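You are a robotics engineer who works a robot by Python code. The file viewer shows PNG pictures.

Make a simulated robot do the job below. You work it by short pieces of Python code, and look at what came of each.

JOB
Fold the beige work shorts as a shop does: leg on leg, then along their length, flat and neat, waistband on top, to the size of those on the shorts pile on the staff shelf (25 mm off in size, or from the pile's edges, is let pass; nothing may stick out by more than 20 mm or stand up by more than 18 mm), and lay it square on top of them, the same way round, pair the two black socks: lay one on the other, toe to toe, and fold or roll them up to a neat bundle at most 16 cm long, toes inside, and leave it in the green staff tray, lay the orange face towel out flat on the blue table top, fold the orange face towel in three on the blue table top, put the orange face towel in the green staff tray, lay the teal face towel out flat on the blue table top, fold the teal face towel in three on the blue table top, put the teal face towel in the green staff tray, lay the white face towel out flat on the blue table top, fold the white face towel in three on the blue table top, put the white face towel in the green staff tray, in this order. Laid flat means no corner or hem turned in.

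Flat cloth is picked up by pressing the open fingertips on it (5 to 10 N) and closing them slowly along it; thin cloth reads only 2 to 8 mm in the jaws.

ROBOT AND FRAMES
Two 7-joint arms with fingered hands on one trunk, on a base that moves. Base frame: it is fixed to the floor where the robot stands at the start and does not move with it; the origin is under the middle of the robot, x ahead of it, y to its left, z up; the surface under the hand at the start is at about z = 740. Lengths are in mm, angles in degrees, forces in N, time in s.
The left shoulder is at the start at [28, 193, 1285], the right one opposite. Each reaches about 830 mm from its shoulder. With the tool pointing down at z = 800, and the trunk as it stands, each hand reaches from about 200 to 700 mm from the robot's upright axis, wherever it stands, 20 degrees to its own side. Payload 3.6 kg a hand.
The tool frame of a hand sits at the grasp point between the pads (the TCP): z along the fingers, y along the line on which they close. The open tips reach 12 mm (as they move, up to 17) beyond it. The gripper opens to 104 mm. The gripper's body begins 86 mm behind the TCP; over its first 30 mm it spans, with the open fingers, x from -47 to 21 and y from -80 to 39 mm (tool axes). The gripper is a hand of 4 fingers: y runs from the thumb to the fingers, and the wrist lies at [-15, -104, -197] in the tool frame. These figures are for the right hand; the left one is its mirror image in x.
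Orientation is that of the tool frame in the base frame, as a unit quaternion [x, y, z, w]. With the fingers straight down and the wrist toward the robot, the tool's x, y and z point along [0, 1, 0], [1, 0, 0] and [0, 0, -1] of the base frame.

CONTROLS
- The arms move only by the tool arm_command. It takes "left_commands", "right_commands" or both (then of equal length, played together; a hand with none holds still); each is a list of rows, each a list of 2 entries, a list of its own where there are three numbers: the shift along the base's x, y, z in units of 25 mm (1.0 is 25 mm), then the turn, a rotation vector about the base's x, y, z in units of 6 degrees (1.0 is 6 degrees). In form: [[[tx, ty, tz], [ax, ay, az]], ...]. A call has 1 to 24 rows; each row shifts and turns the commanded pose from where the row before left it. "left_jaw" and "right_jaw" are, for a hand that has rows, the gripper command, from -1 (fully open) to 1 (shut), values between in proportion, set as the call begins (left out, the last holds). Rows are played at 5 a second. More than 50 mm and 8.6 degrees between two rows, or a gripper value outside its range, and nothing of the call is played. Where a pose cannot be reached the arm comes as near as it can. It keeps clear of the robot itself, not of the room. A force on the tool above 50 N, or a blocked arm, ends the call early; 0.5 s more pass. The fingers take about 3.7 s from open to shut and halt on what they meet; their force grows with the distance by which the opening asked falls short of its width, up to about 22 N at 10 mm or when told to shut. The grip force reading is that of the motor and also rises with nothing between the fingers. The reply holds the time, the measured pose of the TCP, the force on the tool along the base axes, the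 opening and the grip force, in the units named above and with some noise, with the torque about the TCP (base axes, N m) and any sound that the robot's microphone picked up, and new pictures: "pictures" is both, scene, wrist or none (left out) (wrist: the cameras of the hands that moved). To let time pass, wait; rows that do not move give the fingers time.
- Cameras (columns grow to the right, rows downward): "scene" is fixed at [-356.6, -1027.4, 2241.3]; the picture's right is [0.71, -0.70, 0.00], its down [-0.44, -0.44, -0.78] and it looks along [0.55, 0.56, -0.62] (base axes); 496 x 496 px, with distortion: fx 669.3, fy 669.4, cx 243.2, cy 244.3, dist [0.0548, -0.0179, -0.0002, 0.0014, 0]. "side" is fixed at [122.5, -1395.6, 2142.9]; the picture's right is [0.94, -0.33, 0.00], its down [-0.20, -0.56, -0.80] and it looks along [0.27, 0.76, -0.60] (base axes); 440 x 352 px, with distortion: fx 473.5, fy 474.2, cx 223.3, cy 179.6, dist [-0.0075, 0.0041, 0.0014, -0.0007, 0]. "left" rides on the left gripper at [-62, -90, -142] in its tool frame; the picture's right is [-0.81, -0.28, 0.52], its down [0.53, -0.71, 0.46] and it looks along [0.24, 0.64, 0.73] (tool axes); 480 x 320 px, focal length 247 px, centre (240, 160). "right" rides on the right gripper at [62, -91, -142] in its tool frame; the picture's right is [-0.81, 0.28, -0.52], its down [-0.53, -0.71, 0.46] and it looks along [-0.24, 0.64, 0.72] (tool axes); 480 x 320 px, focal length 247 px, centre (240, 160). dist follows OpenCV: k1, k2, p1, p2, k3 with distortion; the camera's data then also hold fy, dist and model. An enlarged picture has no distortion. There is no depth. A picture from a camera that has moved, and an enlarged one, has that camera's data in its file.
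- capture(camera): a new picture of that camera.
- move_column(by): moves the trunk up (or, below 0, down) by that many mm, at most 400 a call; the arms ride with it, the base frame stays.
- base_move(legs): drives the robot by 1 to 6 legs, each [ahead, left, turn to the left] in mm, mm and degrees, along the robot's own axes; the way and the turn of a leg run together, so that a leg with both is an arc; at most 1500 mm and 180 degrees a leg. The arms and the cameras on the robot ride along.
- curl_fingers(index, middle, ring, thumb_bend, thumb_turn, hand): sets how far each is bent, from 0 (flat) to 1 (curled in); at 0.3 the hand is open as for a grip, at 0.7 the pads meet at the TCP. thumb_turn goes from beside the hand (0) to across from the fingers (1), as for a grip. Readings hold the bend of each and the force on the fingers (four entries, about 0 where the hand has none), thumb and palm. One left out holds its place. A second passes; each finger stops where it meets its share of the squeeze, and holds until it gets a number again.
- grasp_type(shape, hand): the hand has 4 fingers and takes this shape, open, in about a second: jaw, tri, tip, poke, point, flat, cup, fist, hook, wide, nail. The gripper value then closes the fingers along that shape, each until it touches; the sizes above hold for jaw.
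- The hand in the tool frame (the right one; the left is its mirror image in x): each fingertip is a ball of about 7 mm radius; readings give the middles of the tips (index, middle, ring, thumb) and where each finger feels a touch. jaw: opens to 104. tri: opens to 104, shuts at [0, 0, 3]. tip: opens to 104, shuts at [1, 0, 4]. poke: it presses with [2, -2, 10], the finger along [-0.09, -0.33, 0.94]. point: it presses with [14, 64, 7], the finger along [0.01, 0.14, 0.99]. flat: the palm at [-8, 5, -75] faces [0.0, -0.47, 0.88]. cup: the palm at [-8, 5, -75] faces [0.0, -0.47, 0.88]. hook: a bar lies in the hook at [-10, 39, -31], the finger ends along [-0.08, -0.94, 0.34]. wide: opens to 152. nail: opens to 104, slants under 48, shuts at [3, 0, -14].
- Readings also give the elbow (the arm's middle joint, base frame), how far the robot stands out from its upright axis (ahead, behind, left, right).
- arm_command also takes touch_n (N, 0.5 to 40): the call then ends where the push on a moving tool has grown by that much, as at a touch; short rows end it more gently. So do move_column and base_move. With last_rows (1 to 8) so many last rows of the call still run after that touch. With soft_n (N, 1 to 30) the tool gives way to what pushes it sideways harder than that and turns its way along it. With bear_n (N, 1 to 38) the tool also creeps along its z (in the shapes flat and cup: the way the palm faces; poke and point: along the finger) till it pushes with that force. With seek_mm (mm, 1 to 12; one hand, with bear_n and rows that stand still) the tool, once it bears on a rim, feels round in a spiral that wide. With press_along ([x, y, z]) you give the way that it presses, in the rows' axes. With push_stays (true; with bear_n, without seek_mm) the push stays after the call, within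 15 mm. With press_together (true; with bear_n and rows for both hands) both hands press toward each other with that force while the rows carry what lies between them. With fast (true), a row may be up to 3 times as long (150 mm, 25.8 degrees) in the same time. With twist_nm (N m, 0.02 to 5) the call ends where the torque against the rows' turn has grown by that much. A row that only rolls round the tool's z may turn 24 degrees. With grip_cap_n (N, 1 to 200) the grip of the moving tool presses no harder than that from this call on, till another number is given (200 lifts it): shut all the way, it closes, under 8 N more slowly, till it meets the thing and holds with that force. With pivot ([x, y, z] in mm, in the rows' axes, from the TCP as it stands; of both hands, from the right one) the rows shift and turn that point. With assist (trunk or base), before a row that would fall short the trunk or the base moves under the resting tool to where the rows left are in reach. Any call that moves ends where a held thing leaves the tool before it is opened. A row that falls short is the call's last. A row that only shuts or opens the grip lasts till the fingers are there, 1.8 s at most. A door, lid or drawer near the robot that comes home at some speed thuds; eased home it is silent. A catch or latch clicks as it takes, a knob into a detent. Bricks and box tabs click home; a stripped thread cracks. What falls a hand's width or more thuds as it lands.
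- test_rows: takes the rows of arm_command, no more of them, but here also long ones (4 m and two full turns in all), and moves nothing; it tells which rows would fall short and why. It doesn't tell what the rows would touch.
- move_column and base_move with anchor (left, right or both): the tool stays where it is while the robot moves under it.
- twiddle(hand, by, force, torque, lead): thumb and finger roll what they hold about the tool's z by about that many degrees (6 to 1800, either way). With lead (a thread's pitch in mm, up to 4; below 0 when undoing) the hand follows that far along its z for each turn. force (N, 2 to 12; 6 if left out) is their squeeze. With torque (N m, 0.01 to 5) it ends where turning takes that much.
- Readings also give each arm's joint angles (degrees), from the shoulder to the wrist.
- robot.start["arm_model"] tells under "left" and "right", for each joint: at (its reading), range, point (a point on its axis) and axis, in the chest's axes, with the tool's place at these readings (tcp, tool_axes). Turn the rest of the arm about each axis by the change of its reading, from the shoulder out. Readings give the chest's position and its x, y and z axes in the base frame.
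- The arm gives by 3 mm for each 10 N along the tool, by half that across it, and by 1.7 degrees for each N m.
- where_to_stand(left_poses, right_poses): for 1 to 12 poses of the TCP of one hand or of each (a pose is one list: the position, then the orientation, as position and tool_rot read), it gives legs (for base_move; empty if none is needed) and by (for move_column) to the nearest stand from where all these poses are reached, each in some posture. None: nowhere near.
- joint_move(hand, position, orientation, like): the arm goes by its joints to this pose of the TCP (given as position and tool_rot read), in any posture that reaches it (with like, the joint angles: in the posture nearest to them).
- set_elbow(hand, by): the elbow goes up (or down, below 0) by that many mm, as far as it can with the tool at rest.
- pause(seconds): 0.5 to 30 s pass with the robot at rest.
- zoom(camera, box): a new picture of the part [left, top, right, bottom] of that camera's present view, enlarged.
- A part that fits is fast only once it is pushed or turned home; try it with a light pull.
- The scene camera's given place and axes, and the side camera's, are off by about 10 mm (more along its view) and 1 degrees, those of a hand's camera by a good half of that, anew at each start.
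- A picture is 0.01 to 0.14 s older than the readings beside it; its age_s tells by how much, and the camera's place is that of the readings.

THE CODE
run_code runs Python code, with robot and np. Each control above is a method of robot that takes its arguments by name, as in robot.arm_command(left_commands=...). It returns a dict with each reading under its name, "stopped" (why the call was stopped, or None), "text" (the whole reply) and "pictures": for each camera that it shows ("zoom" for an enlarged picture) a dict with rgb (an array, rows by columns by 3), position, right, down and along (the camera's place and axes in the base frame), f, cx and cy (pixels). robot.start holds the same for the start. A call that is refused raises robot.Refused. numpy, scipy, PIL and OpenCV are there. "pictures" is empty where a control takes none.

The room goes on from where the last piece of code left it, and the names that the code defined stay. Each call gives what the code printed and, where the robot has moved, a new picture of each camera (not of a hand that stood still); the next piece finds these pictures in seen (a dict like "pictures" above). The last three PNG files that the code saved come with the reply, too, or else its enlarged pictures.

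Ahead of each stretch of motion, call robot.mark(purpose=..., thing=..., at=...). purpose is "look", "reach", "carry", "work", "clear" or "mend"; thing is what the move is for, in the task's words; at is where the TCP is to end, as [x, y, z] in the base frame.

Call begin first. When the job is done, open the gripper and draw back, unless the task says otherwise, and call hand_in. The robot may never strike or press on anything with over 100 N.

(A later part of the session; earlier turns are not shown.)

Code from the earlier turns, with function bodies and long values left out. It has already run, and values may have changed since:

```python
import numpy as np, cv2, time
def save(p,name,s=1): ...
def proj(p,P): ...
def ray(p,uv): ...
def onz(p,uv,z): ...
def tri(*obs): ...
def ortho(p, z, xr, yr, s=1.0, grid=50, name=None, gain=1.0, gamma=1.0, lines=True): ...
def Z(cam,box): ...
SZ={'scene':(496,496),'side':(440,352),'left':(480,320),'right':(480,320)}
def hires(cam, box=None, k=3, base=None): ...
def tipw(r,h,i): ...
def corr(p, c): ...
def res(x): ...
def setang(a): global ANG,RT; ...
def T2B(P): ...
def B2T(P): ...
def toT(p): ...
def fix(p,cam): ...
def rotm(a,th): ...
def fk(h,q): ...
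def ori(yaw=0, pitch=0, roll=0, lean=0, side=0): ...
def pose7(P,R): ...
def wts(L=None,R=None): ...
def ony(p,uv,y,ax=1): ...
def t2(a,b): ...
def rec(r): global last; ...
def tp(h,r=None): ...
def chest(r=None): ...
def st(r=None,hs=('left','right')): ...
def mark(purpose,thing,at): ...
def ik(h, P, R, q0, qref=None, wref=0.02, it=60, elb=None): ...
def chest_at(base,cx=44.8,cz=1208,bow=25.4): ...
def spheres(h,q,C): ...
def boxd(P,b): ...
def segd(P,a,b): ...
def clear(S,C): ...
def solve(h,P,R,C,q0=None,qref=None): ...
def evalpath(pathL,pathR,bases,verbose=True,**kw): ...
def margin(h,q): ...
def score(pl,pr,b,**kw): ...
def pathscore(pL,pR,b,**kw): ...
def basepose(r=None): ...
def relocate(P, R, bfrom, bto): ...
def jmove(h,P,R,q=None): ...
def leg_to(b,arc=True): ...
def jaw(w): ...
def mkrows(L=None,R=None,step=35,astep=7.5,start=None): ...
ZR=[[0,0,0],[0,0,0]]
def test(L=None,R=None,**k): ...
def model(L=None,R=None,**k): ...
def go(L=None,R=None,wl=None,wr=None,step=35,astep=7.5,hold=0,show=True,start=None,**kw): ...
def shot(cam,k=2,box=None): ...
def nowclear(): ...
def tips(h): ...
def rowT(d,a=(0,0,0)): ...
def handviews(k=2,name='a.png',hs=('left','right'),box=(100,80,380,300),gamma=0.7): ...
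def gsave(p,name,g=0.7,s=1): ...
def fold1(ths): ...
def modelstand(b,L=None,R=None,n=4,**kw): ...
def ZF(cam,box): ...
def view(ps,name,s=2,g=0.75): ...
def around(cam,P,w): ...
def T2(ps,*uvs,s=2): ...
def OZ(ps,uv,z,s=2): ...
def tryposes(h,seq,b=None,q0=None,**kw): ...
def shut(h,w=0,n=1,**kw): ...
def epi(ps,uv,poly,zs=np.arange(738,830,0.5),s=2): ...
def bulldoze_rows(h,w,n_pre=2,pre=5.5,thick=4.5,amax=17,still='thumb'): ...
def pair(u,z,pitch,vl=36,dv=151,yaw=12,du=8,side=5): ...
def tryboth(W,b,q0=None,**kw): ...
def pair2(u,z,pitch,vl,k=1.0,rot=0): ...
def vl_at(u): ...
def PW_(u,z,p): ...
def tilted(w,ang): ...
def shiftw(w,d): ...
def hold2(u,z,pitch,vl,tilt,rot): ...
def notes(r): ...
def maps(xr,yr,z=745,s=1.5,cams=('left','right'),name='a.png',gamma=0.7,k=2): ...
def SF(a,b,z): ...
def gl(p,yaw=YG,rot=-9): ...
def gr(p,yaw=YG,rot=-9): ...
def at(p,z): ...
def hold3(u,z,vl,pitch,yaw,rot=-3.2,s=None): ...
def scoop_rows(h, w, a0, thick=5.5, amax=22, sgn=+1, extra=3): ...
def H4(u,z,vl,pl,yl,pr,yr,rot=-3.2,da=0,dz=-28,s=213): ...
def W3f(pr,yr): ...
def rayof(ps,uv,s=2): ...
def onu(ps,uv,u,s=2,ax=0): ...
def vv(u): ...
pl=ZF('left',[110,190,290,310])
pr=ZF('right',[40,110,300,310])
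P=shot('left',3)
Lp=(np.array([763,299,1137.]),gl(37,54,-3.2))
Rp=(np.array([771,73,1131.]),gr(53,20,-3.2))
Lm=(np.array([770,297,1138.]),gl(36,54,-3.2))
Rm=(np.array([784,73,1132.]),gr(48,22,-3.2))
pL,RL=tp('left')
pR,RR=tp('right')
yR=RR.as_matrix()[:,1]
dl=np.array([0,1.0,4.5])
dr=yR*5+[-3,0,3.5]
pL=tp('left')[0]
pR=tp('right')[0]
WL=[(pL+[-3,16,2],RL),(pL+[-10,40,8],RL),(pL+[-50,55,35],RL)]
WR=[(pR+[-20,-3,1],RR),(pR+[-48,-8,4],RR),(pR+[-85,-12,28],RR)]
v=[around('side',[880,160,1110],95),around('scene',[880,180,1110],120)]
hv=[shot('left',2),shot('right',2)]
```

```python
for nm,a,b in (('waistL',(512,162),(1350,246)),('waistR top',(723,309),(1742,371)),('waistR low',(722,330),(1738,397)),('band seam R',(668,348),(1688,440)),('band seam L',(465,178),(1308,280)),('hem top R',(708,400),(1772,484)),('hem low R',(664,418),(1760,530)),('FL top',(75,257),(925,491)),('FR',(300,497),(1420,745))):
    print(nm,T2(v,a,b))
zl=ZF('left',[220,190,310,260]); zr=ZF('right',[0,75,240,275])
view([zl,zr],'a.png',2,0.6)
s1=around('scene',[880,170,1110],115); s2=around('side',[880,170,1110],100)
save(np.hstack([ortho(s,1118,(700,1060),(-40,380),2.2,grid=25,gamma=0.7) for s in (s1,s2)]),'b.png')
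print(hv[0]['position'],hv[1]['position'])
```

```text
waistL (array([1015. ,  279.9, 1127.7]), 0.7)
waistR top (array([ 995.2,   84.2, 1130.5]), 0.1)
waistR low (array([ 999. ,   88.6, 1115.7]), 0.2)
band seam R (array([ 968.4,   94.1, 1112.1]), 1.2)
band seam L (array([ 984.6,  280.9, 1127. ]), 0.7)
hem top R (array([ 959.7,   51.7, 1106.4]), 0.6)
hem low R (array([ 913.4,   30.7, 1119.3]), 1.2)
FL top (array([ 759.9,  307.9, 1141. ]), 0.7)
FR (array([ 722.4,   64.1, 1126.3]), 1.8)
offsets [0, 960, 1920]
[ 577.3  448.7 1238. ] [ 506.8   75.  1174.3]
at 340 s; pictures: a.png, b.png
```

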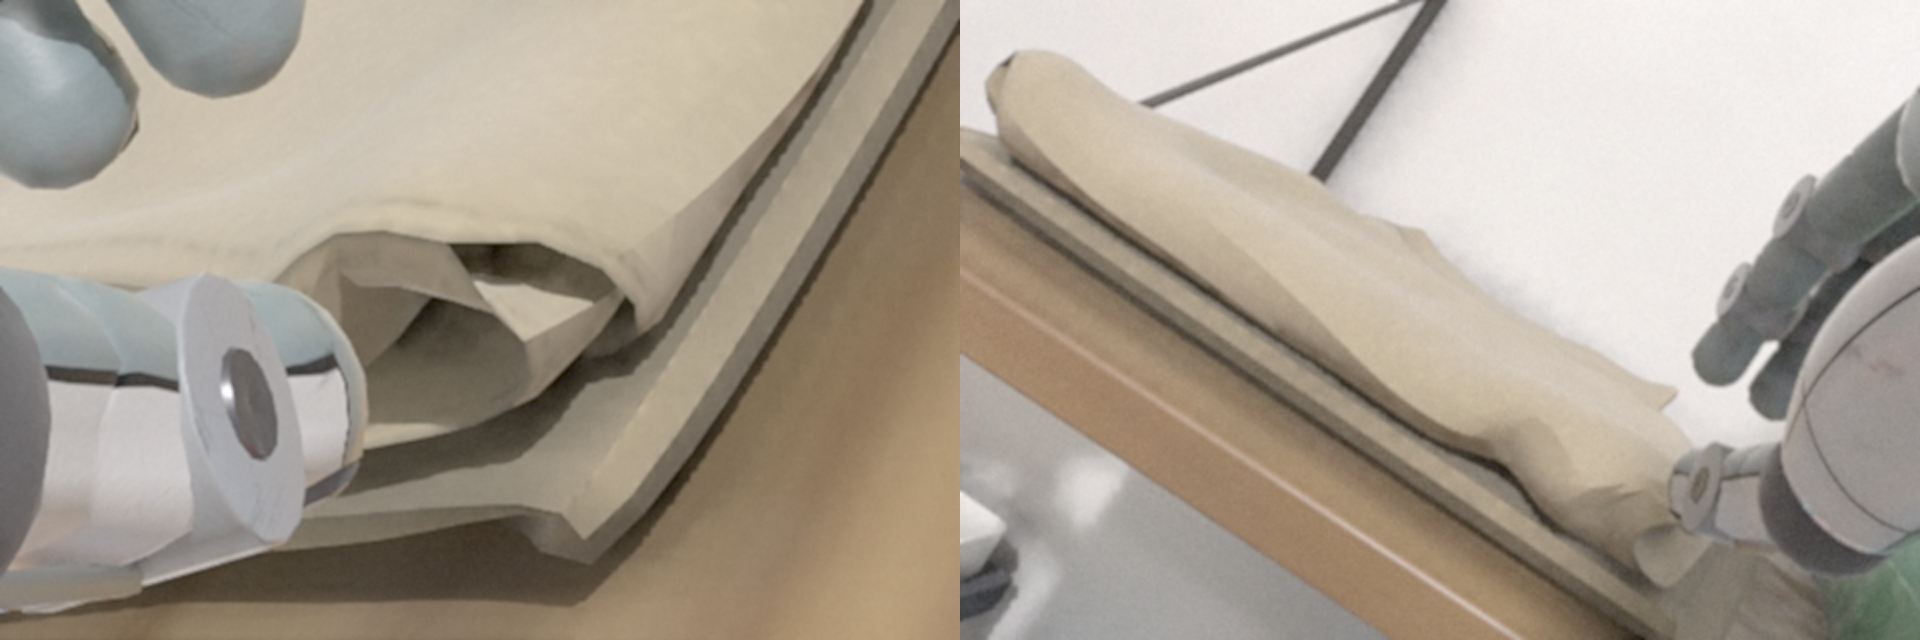

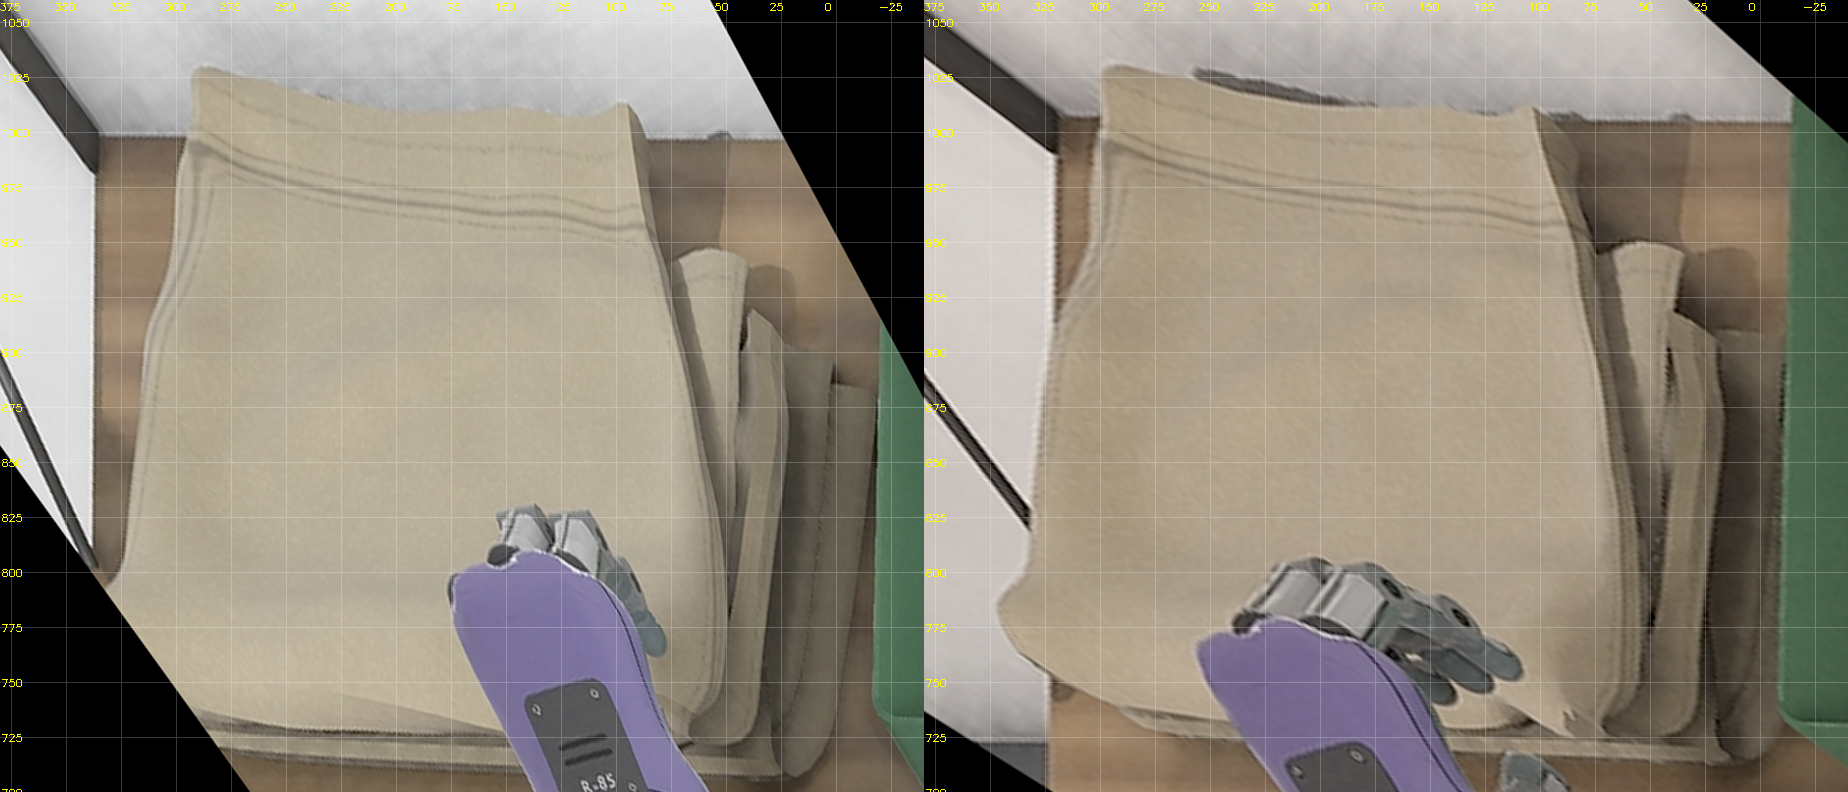

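```python
a=around('left',[730,70,1120],50); b=around('side',[730,70,1120],30); c=around('right',[735,80,1118],90)
view([a,b],'a.png',2,0.6); view([c,around('scene',[730,70,1120],40)],'b.png',2,0.6)
for p,y in ((10,57),(18,57),(18,70)):
    Rf=ori(-y,pitch=p); tipl=np.array([6,106,-19.]); 
    P=np.array([764,292,1126.])-Rf.apply(tipl); print(P); model(L=[(P+[0,0,35],Rf),(P,Rf)])
model(L=[(np.array([762,298,1160.]),ori(-57,pitch=10)),(np.array([762,298,1128.]),ori(-57,pitch=10))])
```

```text
offsets [0, 960, 1840]
offsets [0, 960, 1952]
[ 703.9  373.5 1088.9]
model left env (0, 'shelf', 9, 4) body 182 err 0 jm 37 q [30.0, 58.0, -8.0, 102.0, 93.0, -75.0, -39.0]
[ 707.3  368.4 1075.2]
model left env (-12, 'shelf', 9, 3) body 179 err 0 jm 41 q [22.0, 55.0, -2.0, 101.0, 97.0, -70.0, -46.0]
[ 725.9  379.2 1075.2]
model left env (-12, 'shelf', 9, 4) body 181 err 0 jm 29 q [37.0, 51.0, -10.0, 85.0, 102.0, -84.0, -62.0]
model left env (39, 'shelf', 9, 4) body 184 err 0 jm 32 q [51.0, 46.0, -22.0, 97.0, 83.0, -80.0, -29.0]
at 340 s; pictures: a.png, b.png
```

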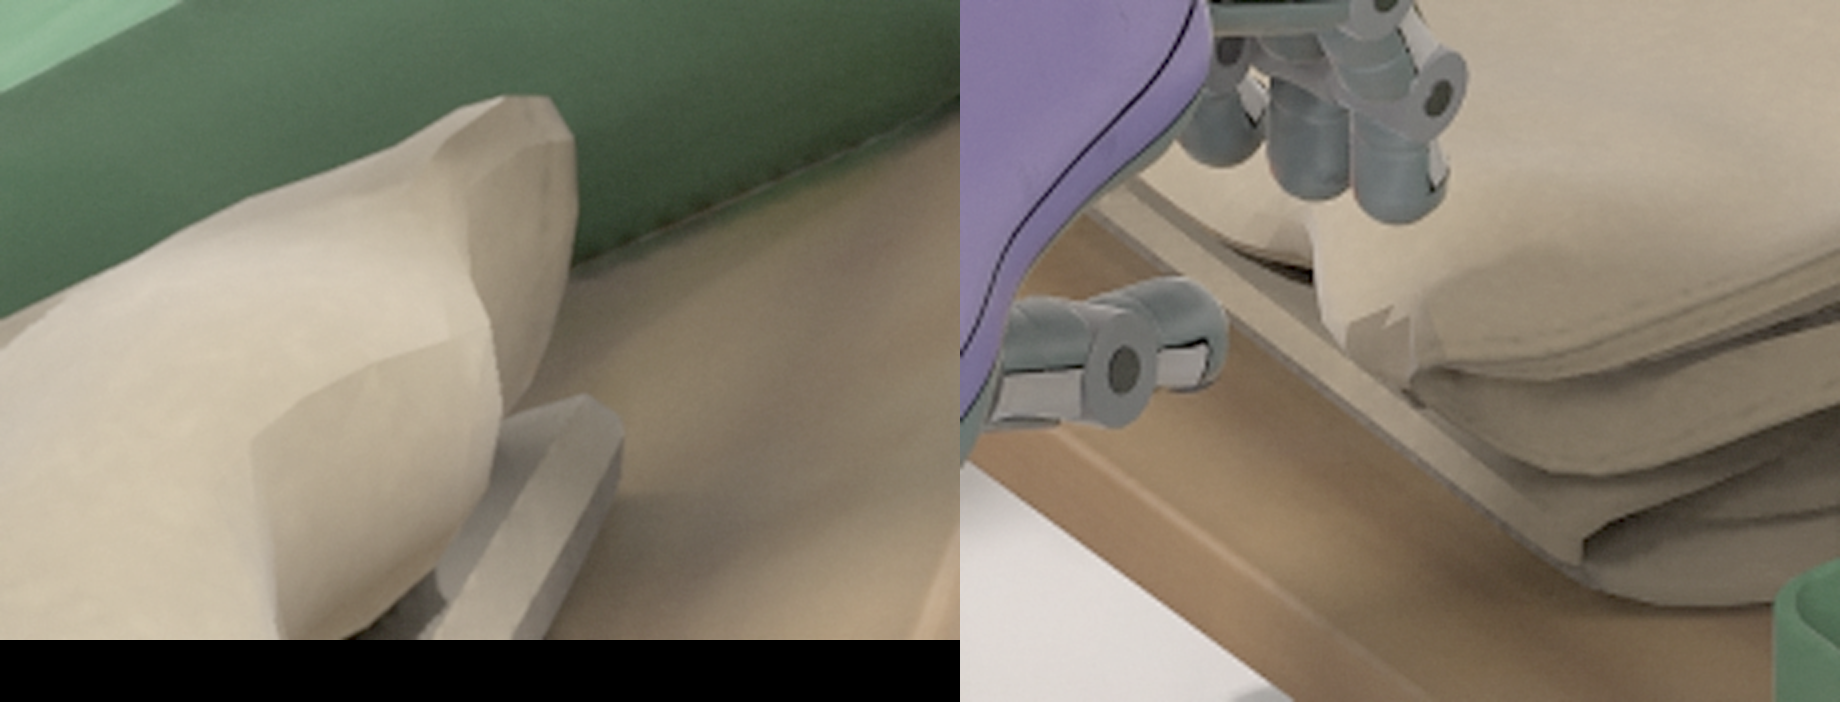

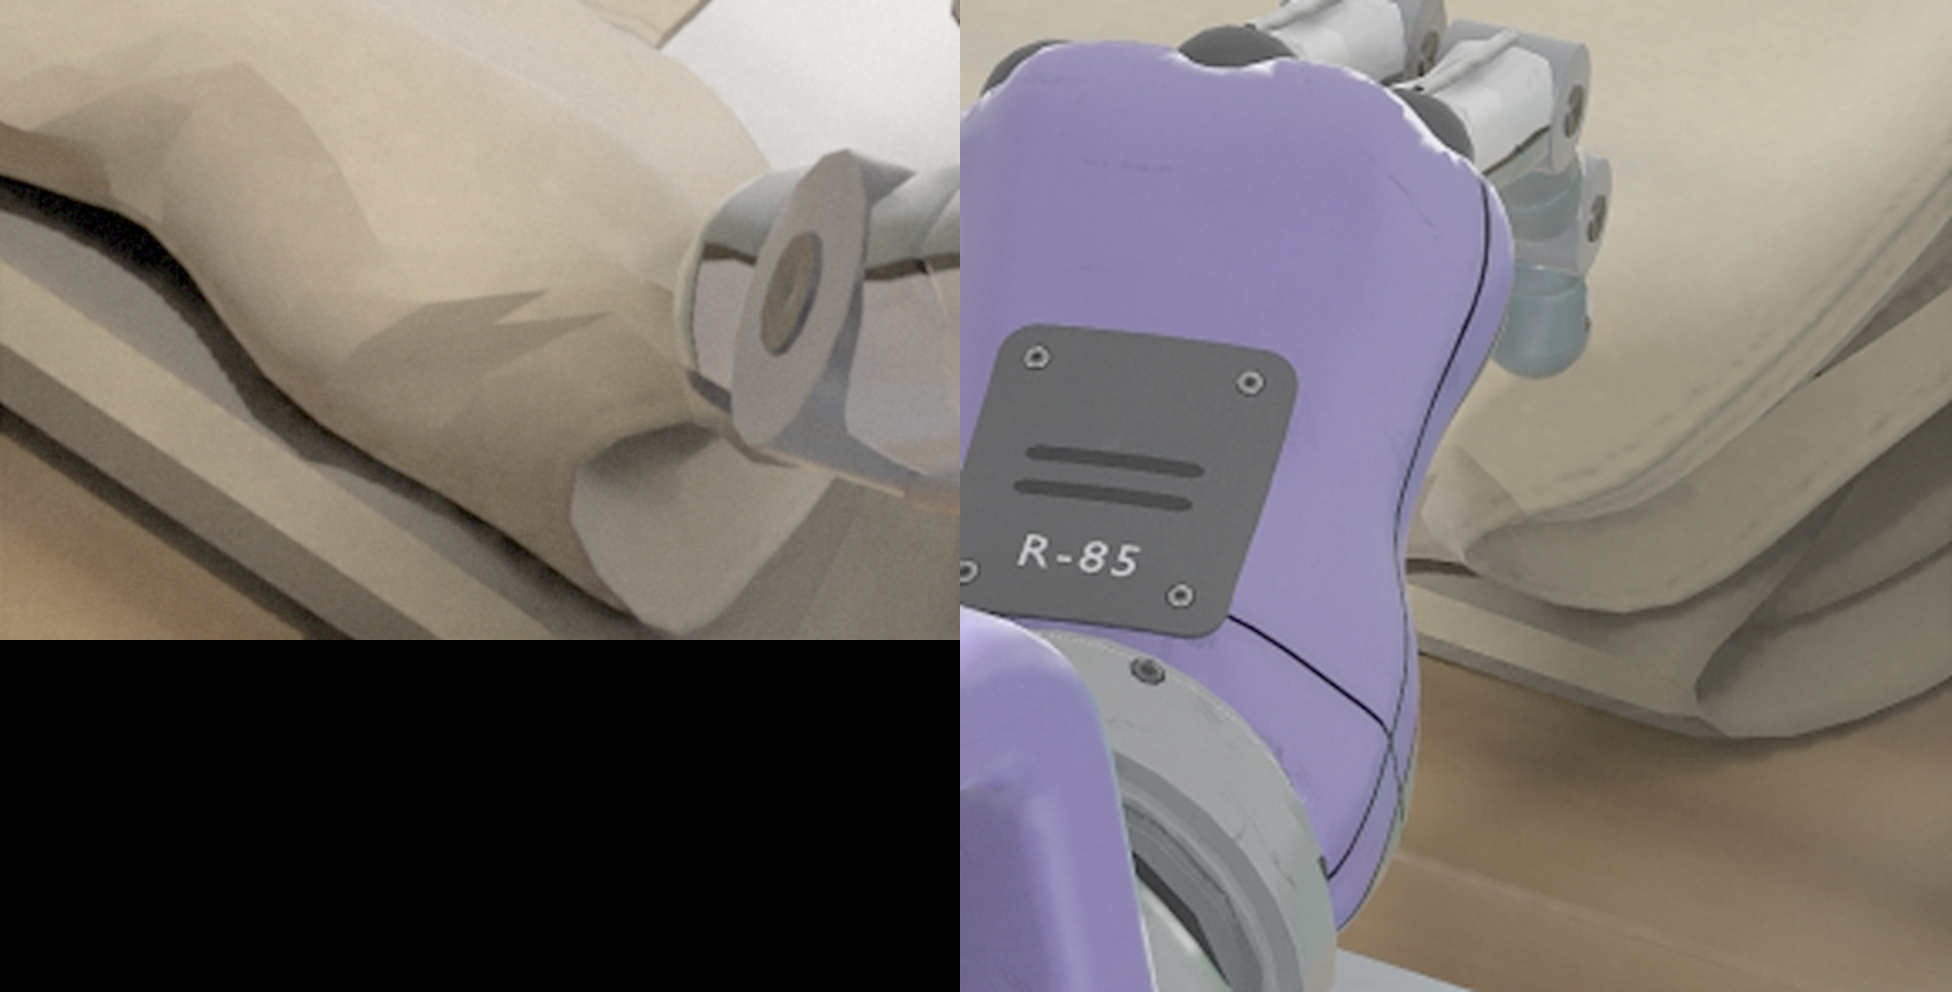

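```python
def TT(*obs):
    o=[(p,((uv[0]+0.5)/2-0.5,(uv[1]+0.5)/2-0.5)) for p,uv in obs]; X,e=tri(*o); return np.round(X,1),np.round(e,1)
print('loop front',TT((b,(1412-960,385)),(c,(575,490)),(a,(575,170))))
print('loop front b/c',TT((b,(1412-960,385)),(c,(575,490))))
print('top',TT((b,(1440-960,368)),(a,(520,97))))
print('crease',TT((b,(1393-960,306)),(c,(548,290))))
print('pile corner',TT((b,(1583-960,545)),(a,(590,398))))
print('bulge',TT((b,(1345-960,345)),(c,(330,380))), TT((b,(1345-960,345)),(a,(498,400))))
```

```text
loop front (array([ 721.2,   64.4, 1121.5]), array([1.9, 7.1, 6.3]))
loop front b/c (array([ 726.1,   67.9, 1115.6]), array([2.5, 2.5]))
top (array([ 723.3,   54.6, 1131.1]), array([2.6, 2.6]))
crease (array([ 729.8,   77.6, 1125.3]), array([0.6, 0.6]))
pile corner (array([ 737.5,   40.9, 1100.9]), array([0.7, 0.7]))
bulge (array([ 729.6,   89.7, 1111.1]), array([2.4, 2.4])) (array([ 726.4,   84.6, 1118.2]), array([0.9, 0.9]))
at 340 s; pictures: none, as the robot has not moved
```

```python
Rl=ori(-57,pitch=13)
mark('work','beige work shorts',[758,299,1120])
go(L=[(np.array([745,315,1172.]),ori(-57,pitch=22)),(np.array([758,299,1155.]),Rl)],wl=4,step=20,show=False)
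r=rec(robot.arm_command(left_commands=[rowT([0,0,-5])]*9,touch_n=6)); print(notes(r)); st(hs=['left']); print(tips('left'))
z1=around('right',[770,290,1120],110)
r=rec(robot.arm_command(left_commands=[ZR]*2+[rowT([-1,1,8]),rowT([-4,4,14]),rowT([-12,12,16]),rowT([-14,14,8])])); st(hs=['left'])
z2=around('right',[770,290,1120],110)
view([z1,z2],'b.png',2,0.65)
v=[around('side',[880,160,1110],95),around('scene',[880,180,1110],120)]
view(v,'a.png',2,0.65)
```

```text
["stopped in row 8 (left hand): the force on the tool changed by as much as was asked; the commanded pose now lies on the row's line, as far along as the tool got"]
t 342.9 stopped stopped in row 8 (left hand): the force on the tool changed by as much as was asked; the commanded pose now lies on the row's line, as far along as the tool got | base [281.1  90.6] 0.1 chest [ 261.    90.7 1315.1] bow 6.9 [-536.0, 0.0]
  left [ 757.4  299.2 1126.5] y [0.53, -0.82, 0.23] z [0.12, -0.2, -0.97] F [0.6 0.6 2.7] w 7.8 gf 0.0 ff [0.1, 0.0, 0.1, 0.1, 0.1, 0.1] 
     el [ 442.4  509.9 1169. ] q [48.1, 48.4, -21.2, 98.3, 87.1, -75.4, -30.6]
[[ 757.2  287.6 1125.2]
 [ 771.4  298.  1125.3]
 [ 784.9  304.8 1128.7]
 [ 752.7  306.6 1122.2]]
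t 344.6 stopped None | base [281.   90.6] 0.1 chest [ 261.    91.  1315.1] bow 6.9 [-536.0, 0.0]
  left [ 726.2  329.8 1171.8] y [0.53, -0.82, 0.23] z [0.12, -0.2, -0.97] F [0.4 0.1 0.1] w 3.2 gf 0.1 ff [0.0, 0.0, 0.0, 0.0, 0.0, 0.1] 
     el [ 422.8  534.7 1191. ] q [47.7, 55.1, -15.5, 102.9, 93.6, -79.5, -28.3]
offsets [0, 960, 1920]
offsets [0, 880, 1872]
at 345 s; pictures: scene, left, side, b.png, a.png
```

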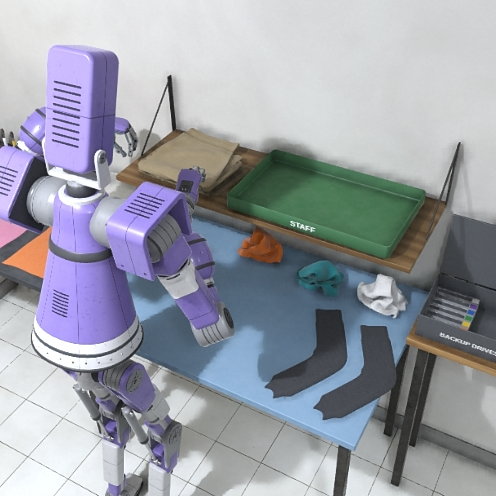

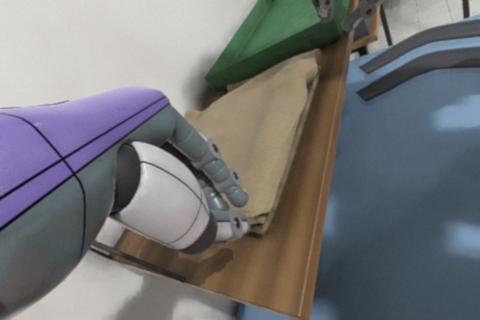

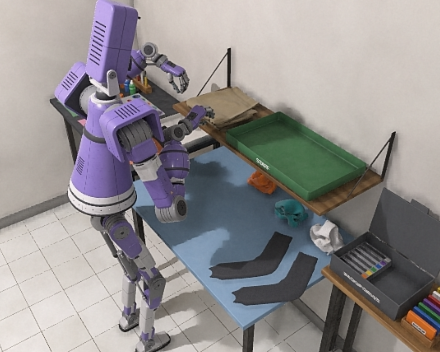

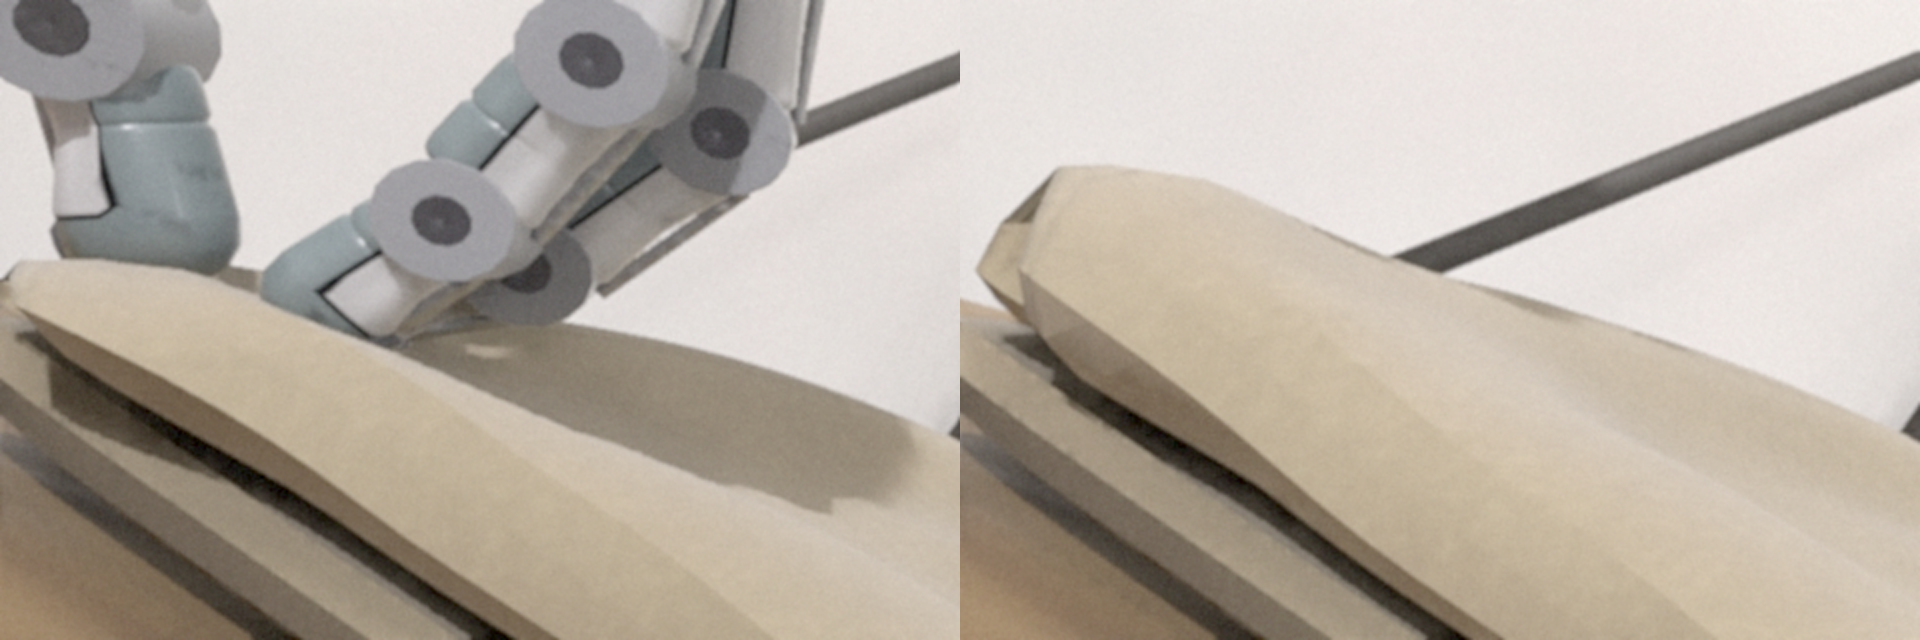

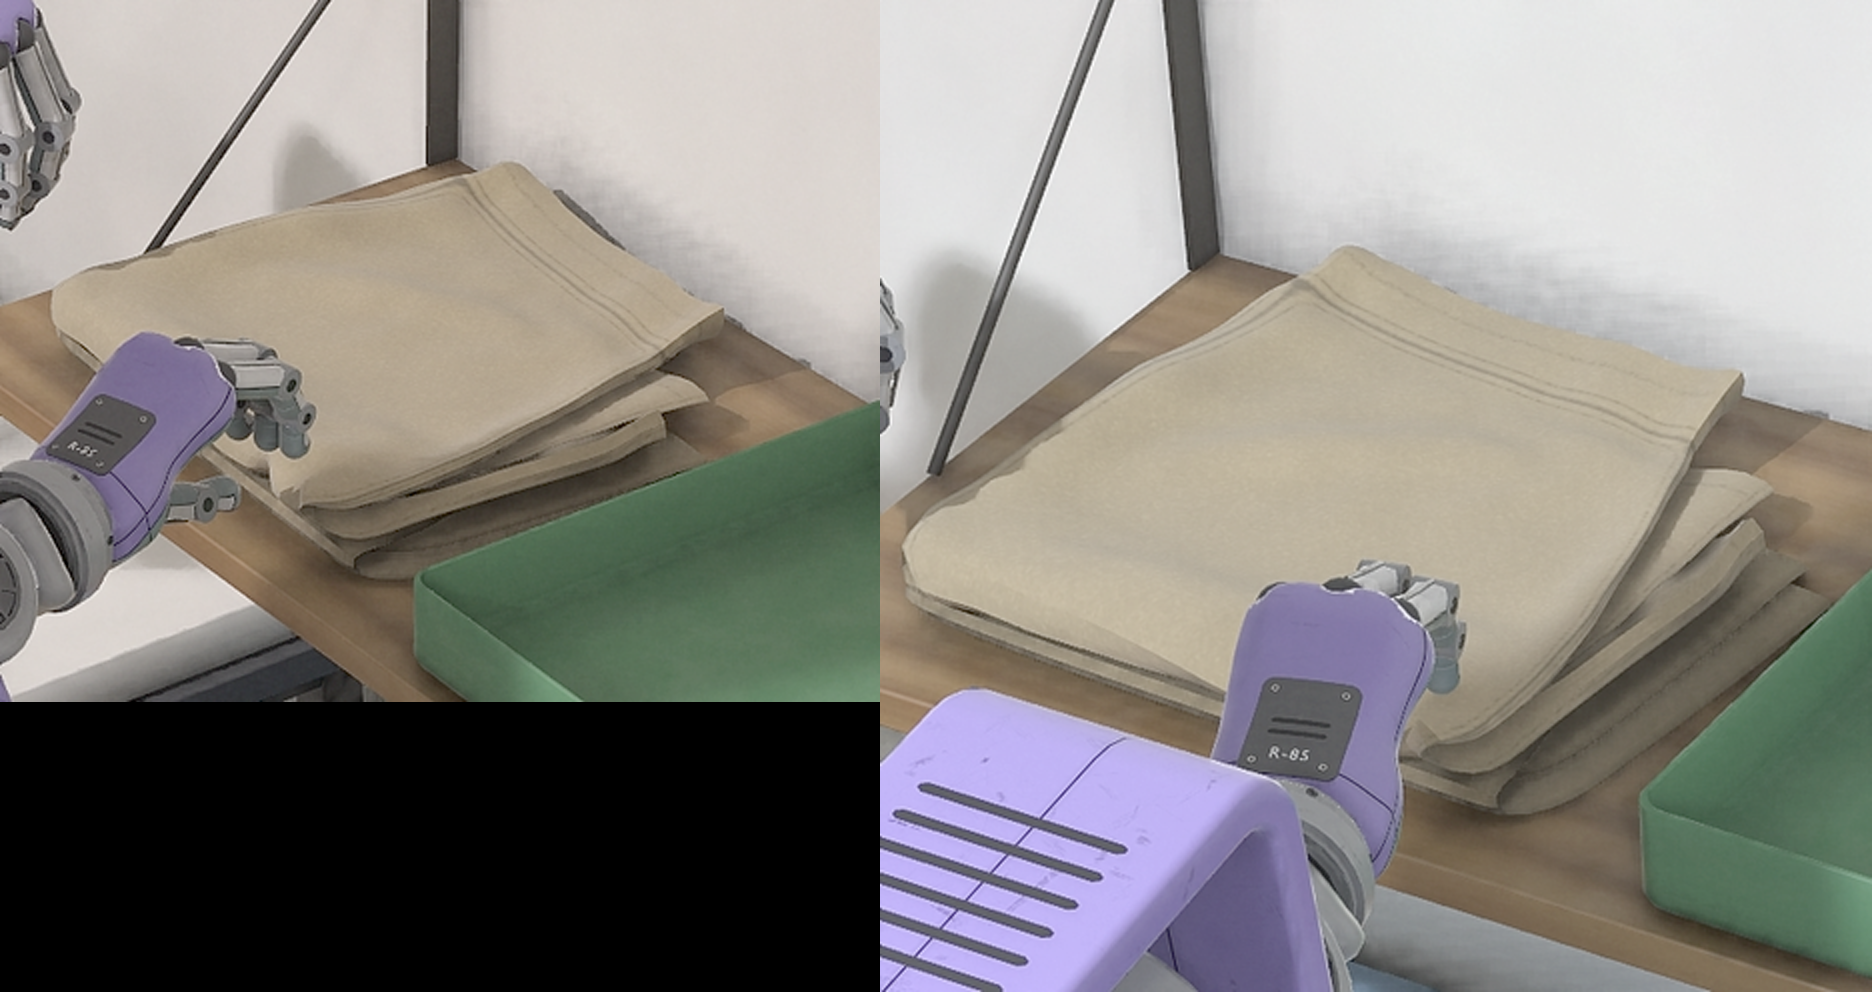

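```python
for uv in ((100,168),(250,180),(64,270),(540,293)):
    o=z2['position']; d=ray(z2,((uv[0]+.5)/2-.5,(uv[1]+.5)/2-.5)); print(uv,[np.round(o+d*(vv_-o[1])/d[1]).tolist() for vv_ in (285,300,310)])
def stereo(pa,pb,xr,yr,zs,s=2.0,win=21):
    best=None; sc=[]
    for z in zs:
        ims=[]
        for p in (pa,pb):
            g=ortho(p,z,xr,yr,s,grid=0).astype(np.float32).mean(2); g=cv2.GaussianBlur(g,(0,0),1.0)-cv2.GaussianBlur(g,(0,0),5); ims.append(g)
        f=lambda x:cv2.GaussianBlur(x,(0,0),win)
        sc.append(f(ims[0]*ims[1])/np.sqrt(f(ims[0]**2)*f(ims[1]**2)+1e-6))
    sc=np.array(sc); return np.array(zs)[sc.argmax(0)],sc.max(0)
def hiavg(cam,xr,yr,z,k=4):
    p0=fix(robot.capture(camera=cam)['pictures'][cam],cam); uv=proj(p0,[[x,y,z] for x in xr for y in yr]); W,H=SZ[cam]
    return shot(cam,k,[max(uv[:,0].min(),0),max(uv[:,1].min(),0),min(uv[:,0].max(),W),min(uv[:,1].max(),H)])
xr,yr=(715,1035),(10,340)
pa=hiavg('scene',xr,yr,1115,6); pb=hiavg('side',xr,yr,1115,6)
Zm,Sm=stereo(pa,pb,xr,yr,np.arange(1095,1146,1.5),win=14)
for u in range(1000,730,-25):
    print(u,' '.join('%4.0f(%.1f)'%(Zm[int((xr[1]-u)*2),int((yr[1]-v_)*2)],Sm[int((xr[1]-u)*2),int((yr[1]-v_)*2)]) for v_ in range(300,40,-30)))
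```

```text
(100, 168) [[720.0, 285.0, 1127.0], [735.0, 300.0, 1124.0], [745.0, 310.0, 1121.0]]
(250, 180) [[735.0, 285.0, 1131.0], [751.0, 300.0, 1128.0], [762.0, 310.0, 1126.0]]
(64, 270) [[723.0, 285.0, 1115.0], [739.0, 300.0, 1111.0], [749.0, 310.0, 1108.0]]
(540, 293) [[779.0, 285.0, 1131.0], [799.0, 300.0, 1128.0], [812.0, 310.0, 1126.0]]
1000 1144(0.2) 1113(0.7) 1110(0.8) 1107(0.8) 1108(0.6) 1112(0.4) 1144(0.1) 1130(0.4) 1132(0.0)
975 1125(0.2) 1113(0.7) 1108(0.9) 1108(0.9) 1108(0.9) 1110(0.8) 1113(0.8) 1128(0.6) 1104(0.6)
950 1124(0.4) 1128(0.7) 1128(0.4) 1128(0.6) 1131(0.6) 1132(0.5) 1113(0.6) 1119(0.3) 1108(0.3)
925 1128(0.3) 1130(0.5) 1107(0.1) 1126(0.2) 1108(0.2) 1120(0.2) 1137(0.5) 1124(0.5) 1113(0.6)
900 1132(0.5) 1134(0.3) 1131(0.1) 1107(0.2) 1106(0.2) 1096(0.3) 1120(0.2) 1124(0.4) 1114(0.8)
875 1122(0.4) 1113(0.2) 1132(0.2) 1142(0.2) 1138(0.2) 1119(0.2) 1119(0.2) 1119(0.1) 1114(0.6)
850 1130(0.3) 1144(0.4) 1120(0.1) 1107(0.2) 1120(0.1) 1119(0.3) 1119(0.3) 1119(0.3) 1128(0.5)
825 1130(0.1) 1108(0.2) 1119(0.1) 1144(0.1) 1130(0.2) 1112(0.1) 1100(0.2) 1119(0.1) 1128(0.4)
800 1131(0.2) 1132(0.1) 1106(0.1) 1138(0.2) 1104(0.2) 1143(0.1) 1142(0.2) 1112(0.2) 1128(0.4)
775 1134(0.3) 1126(0.2) 1110(0.1) 1110(0.1) 1095(0.2) 1134(0.1) 1130(0.0) 1122(0.2) 1130(0.3)
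750 1108(0.6) 1104(0.6) 1095(0.1) 1095(0.1) 1120(0.2) 1118(0.1) 1143(0.0) 1095(0.2) 1104(0.4)
at 345 s; pictures: 1152_zoom.png, 1154_zoom.png, 1155_zoom.png
```

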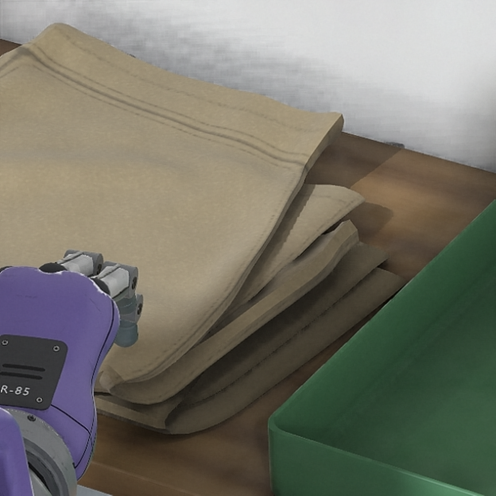

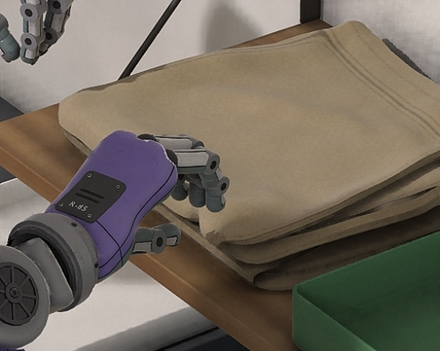

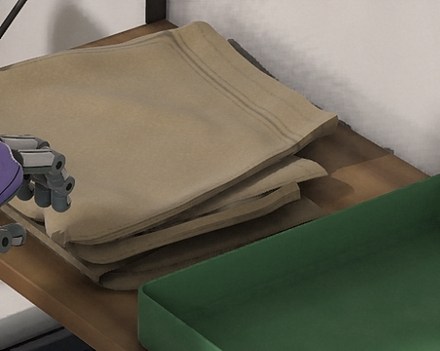

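```python
Ra=ori(38,pitch=24); Rb=ori(15,pitch=35)
Wa=[(np.array([712,64,1156.]),ori(28,pitch=38)),(np.array([727,66,1142.]),Ra),(np.array([744,70,1123.]),Ra)]
Wb=[(np.array([750,68,1155.]),Ra),(np.array([880,60,1165.]),ori(22,pitch=32)),(np.array([978,58,1145.]),Rb),(np.array([981,60,1119.]),Rb),(np.array([992,97,1119.]),Rb),(np.array([992,97,1150.]),Rb),(np.array([1003,278,1155.]),ori(25,pitch=38)),(np.array([1003,278,1122.]),ori(25,pitch=38))]
tryposes('right',Wa+Wb)
model(R=Wa+Wb); test(R=Wa+Wb)
```

```text
right [712.0, 64.0, 1156.0] e 0 [28, 24, -28, 138, 15, -68, 22] (('tray', 7, 79), 103) el [ 410.4 -214.3 1050.5]
   right [727.0, 66.0, 1142.0] e 0 [45, 32, -34, 127, 38, -71, 20] (('tray', 7, 65), 156) el [ 468.6 -250.5 1110.6]
   right [744.0, 70.0, 1123.0] e 0 [44, 30, -35, 122, 37, -68, 18] (('tray', 7, 46), 163) el [ 466.7 -243.3 1103.7]
   right [750.0, 68.0, 1155.0] e 0 [49, 30, -34, 122, 40, -72, 18] (('tray', 7, 73), 171) el [ 485.2 -240.9 1120. ]
   right [880.0, 60.0, 1165.0] e 0 [50, 13, -27, 99, 20, -63, 13] (('tray', 4, 35), 163) el [ 511.3 -156.6 1107.3]
   right [978.0, 58.0, 1145.0] e 0 [57, 2, -21, 71, 10, -47, 9] (('tray', 4, -5), 153) el [ 539.2 -100.5 1135. ]
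   right [981.0, 60.0, 1119.0] e 0 [56, 1, -21, 69, 9, -43, 8] (('tray', 4, -22), 154) el [ 534.1  -97.1 1127.9]
   right [992.0, 97.0, 1119.0] e 0 [59, -5, -20, 61, 4, -40, 9] (('tray', 4, -15), 141) el [ 541.7  -64.3 1142.8]
   right [992.0, 97.0, 1150.0] e 0 [61, -5, -20, 63, 5, -44, 9] (('tray', 4, 5), 138) el [ 548.7  -64.8 1153.9]
   right [1003.0, 278.0, 1155.0] e 71 [88, -22, -9, 3, -8, -10, 13] (('wall', 7, 69), 73) el [ 569.5   19.8 1296.6]
   right [1003.0, 278.0, 1122.0] e 74 [84, -22, 13, 3, -25, -7, 5] (('shelf', 7, 41), 82) el [ 572.1    9.3 1277.8]

model right env (-16, 'tray', 4, 13) body 70 err 53 jm 1 q [86.0, -22.0, -111.0, 3.0, 45.0, -4.0, 61.0]
test 22 right hand would fall short: row 21, 22 (row 21: the arm is stretched; short by 22.0 mm and 1.0 degrees; the last pose is in reach with the trunk moved by -100.0 mm; with assist the robot looks for a place from which the rows are in reach)
right fingertips at the last pose, as now bent (base frame): [[884.0, 573.0, 1128.0], [896.0, 561.0, 1128.0], [905.0, 548.0, 1132.0], [870.0, 552.0, 1110.0]]
at 345 s; pictures: scene, side
```

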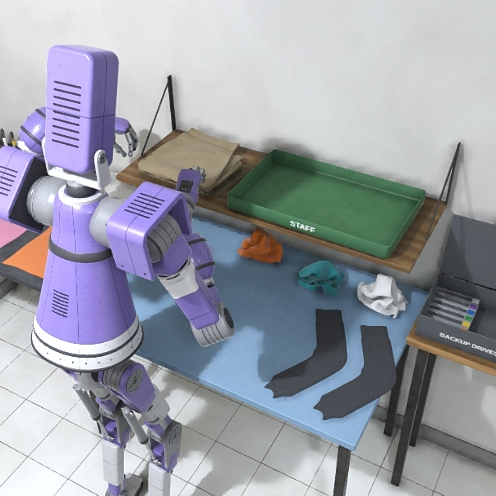

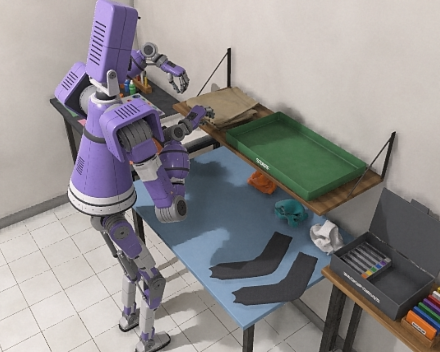

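```python
for p,y in ((20,25),(14,25),(18,35)):
    Rb=ori(y,pitch=p)
    Wb=[(np.array([750,68,1155.]),Ra),(np.array([880,60,1165.]),ori(y,pitch=p)),(np.array([978,58,1145.]),Rb),(np.array([981,60,1119.]),Rb),(np.array([992,97,1119.]),Rb)]
    model(R=Wa+Wb); tryposes('right',Wa[-1:]+Wb[1:],q0=np.array([44,30,-35,122,37,-68,18.]))
for p,y in ((22,-25),(18,-20),(26,-30)):
    Rc=ori(y,pitch=p)
    WL=[(np.array([870,290,1180.]),ori(y-15,pitch=p)),(np.array([1000,276,1155.]),Rc),(np.array([1000,276,1120.]),Rc)]
    model(L=WL); tryposes('left',WL)
```

```text
model right env (8, 'wall', 9, 14) body 73 err 0 jm 2 q [76.0, 2.0, -40.0, 43.0, 38.0, -46.0, 0.0]
   right [744.0, 70.0, 1123.0] e 0 [44, 30, -35, 122, 37, -68, 18] (('tray', 7, 46), 163) el [ 466.7 -243.2 1103.7]
   right [880.0, 60.0, 1165.0] e 0 [59, 12, -28, 91, 28, -75, 10] (('tray', 4, 46), 165) el [ 540.2 -150.9 1143.5]
   right [978.0, 58.0, 1145.0] e 0 [70, 1, -21, 55, 28, -59, -8] (('tray', 4, 44), 138) el [ 571.8  -98.8 1195.8]
   right [981.0, 60.0, 1119.0] e 0 [68, 1, -20, 53, 28, -55, -9] (('tray', 4, 26), 139) el [ 568.4  -95.6 1187.8]
   right [992.0, 97.0, 1119.0] e 0 [73, -5, -18, 43, 23, -51, -10] (('tray', 4, 36), 123) el [ 574.6  -62.5 1210.2]

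model right env (4, 'wall', 9, 14) body 73 err 0 jm 2 q [83.0, -3.0, -39.0, 29.0, 42.0, -49.0, -5.0]
   right [744.0, 70.0, 1123.0] e 0 [44, 30, -35, 122, 37, -68, 18] (('tray', 7, 46), 163) el [ 466.7 -243.2 1103.7]
   right [880.0, 60.0, 1165.0] e 0 [63, 9, -27, 86, 29, -81, 8] (('tray', 4, 56), 158) el [ 552.  -137.9 1159.4]
   right [978.0, 58.0, 1145.0] e 0 [75, -2, -17, 47, 25, -63, -10] (('tray', 4, 65), 126) el [ 580.7  -82.8 1222.8]
   right [981.0, 60.0, 1119.0] e 0 [74, -2, -17, 44, 25, -59, -11] (('tray', 4, 47), 127) el [ 578.1  -79.5 1215.1]
   right [992.0, 97.0, 1119.0] e 0 [80, -9, -13, 30, 20, -53, -13] (('wall', 7, 61), 108) el [ 583.1  -46.5 1249.7]

model right env (6, 'wall', 9, 14) body 73 err 0 jm 2 q [82.0, -1.0, -37.0, 28.0, 56.0, -46.0, -25.0]
   right [744.0, 70.0, 1123.0] e 0 [44, 30, -35, 122, 37, -68, 18] (('tray', 7, 46), 163) el [ 466.7 -243.2 1103.7]
   right [880.0, 60.0, 1165.0] e 0 [63, 15, -29, 86, 42, -73, 0] (('tray', 4, 51), 165) el [ 547.9 -166.3 1161.6]
   right [978.0, 58.0, 1145.0] e 0 [75, 0, -16, 45, 37, -61, -25] (('tray', 4, 58), 130) el [ 580.7  -95.  1221. ]
   right [981.0, 60.0, 1119.0] e 0 [73, -1, -15, 42, 37, -57, -28] (('tray', 4, 40), 131) el [ 578.4  -90.8 1214.3]
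   right [992.0, 97.0, 1119.0] e 1 [79, -7, -9, 28, 32, -51, -31] (('tray', 4, 54), 112) el [ 584.6  -57.9 1247.9]

model left env (1, 'wall', 9, 8) body 156 err 0 jm 38 q [74.0, 19.0, -31.0, 44.0, 59.0, -48.0, -25.0]
   left [870.0, 290.0, 1180.0] e 0 [59, 33, -17, 84, 68, -72, -22] (('strutL', 7, 98), 190) el [ 506.   448.3 1170.4]
   left [1000.0, 276.0, 1155.0] e 0 [74, 13, -11, 45, 43, -58, -29] (('strutL', 7, 19), 151) el [ 573.1  346.4 1219.6]
   left [1000.0, 276.0, 1120.0] e 0 [71, 12, -10, 44, 44, -55, -32] (('strutL', 7, 6), 154) el [ 568.3  344.8 1204.6]

model left env (-1, 'wall', 9, 8) body 153 err 0 jm 38 q [76.0, 18.0, -34.0, 44.0, 52.0, -50.0, -15.0]
   left [870.0, 290.0, 1180.0] e 0 [60, 33, -20, 86, 62, -74, -14] (('strutL', 7, 102), 189) el [ 510.8  447.  1176.7]
   left [1000.0, 276.0, 1155.0] e 0 [75, 11, -12, 45, 35, -60, -21] (('strutL', 7, 26), 147) el [ 577.   338.4 1227. ]
   left [1000.0, 276.0, 1120.0] e 0 [72, 11, -12, 44, 36, -57, -23] (('strutL', 7, 14), 150) el [ 572.   337.5 1210.9]

model left env (-2, 'strutL', 7, 9) body 158 err 0 jm 38 q [73.0, 19.0, -28.0, 41.0, 68.0, -47.0, -38.0]
   left [870.0, 290.0, 1180.0] e 0 [57, 32, -13, 81, 73, -72, -31] (('strutL', 7, 92), 191) el [ 504.7  443.6 1163.2]
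   left [1000.0, 276.0, 1155.0] e 0 [73, 13, -7, 44, 49, -57, -39] (('strutL', 7, 11), 153) el [ 571.4  349.7 1216.6]
   left [1000.0, 276.0, 1120.0] e 0 [71, 12, -6, 42, 51, -54, -43] (('strutL', 7, -2), 155) el [ 567.2  347.  1203. ]
at 345 s; pictures: none, as the robot has not moved
```

```python
mark('work','beige work shorts',[744,70,1123])
go(R=Wa[:2],wr=4,step=18,show=False)
r=rec(robot.arm_command(right_commands=[rowT([3.4,0.8,-3.8])]*5+[rowT([0,0,-3])]*3,touch_n=6)); print(notes(r)); st(hs=['right']); print(tips('right'))
Rb=ori(23,pitch=20)
Wb=[(tp('right')[0]+[2,0,26],Ra),(np.array([860,60,1165.]),ori(27,pitch=21)),(np.array([972,56,1150.]),Rb)]
model(R=Wb)
mark('reach','beige work shorts',Wb[-1][0])
go(R=Wb,step=30,hold=1); nowclear()
v=[around('side',[900,120,1110],85),around('scene',[900,130,1110],110)]
view(v,'a.png',2,0.65)
hv=[ZF('left',[150,20,390,260]),shot('right',2)]; view(hv,'b.png',1)
```

```text
["stopped in row 8 (right hand): the force on the tool changed by as much as was asked; the commanded pose now lies on the row's line, as far along as the tool got"]
t 348.5 stopped stopped in row 8 (right hand): the force on the tool changed by as much as was asked; the commanded pose now lies on the row's line, as far along as the tool got | base [281.1  90.6] 0.1 chest [ 260.8   90.8 1315.1] bow 6.9 [-536.0, 0.0]
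  right [ 743.1   70.2 1119.2] y [0.72, 0.56, 0.41] z [0.32, 0.25, -0.91] F [ 0.2 -0.4  2.3] w 5.7 gf 0.1 ff [0.1, 0.0, 0.0, 0.0, 0.0, 0.0] 
     el [ 465.8 -248.  1106. ] q [43.8, 31.1, -36.3, 122.3, 36.9, -66.6, 18.7]
[[ 747.5   80.9 1119. ]
 [ 756.9   67.3 1120.7]
 [ 766.6   54.5 1123.4]
 [ 736.9   65.2 1112.4]]
model right env (28, 'wall', 9, 7) body 145 err 0 jm 23 q [73.0, 10.0, -38.0, 59.0, 37.0, -56.0, 6.0]
t 351.0 stopped None | base [281.   90.6] 0.1 chest [ 260.8   90.6 1315.2] bow 6.9 [-536.0, 0.0]
  right [ 972.2   55.4 1149.5] y [0.86, 0.37, 0.34] z [0.31, 0.14, -0.94] F [0.4 0.4 0.7] w 3.0 gf 0.1 ff [0.0, 0.0, 0.1, 0.0, 0.0, 0.0] 
     el [ 575.6 -135.2 1209. ] q [73.3, 9.5, -37.8, 58.9, 37.0, -55.7, 5.3]
  clear left (('shelf', 7, 132), 202)
  clear right (('tray', 4, 53), 145)
offsets [0, 880, 1872]
offsets [0, 480, 1440]
at 351 s; pictures: scene, right, side, a.png, b.png
```

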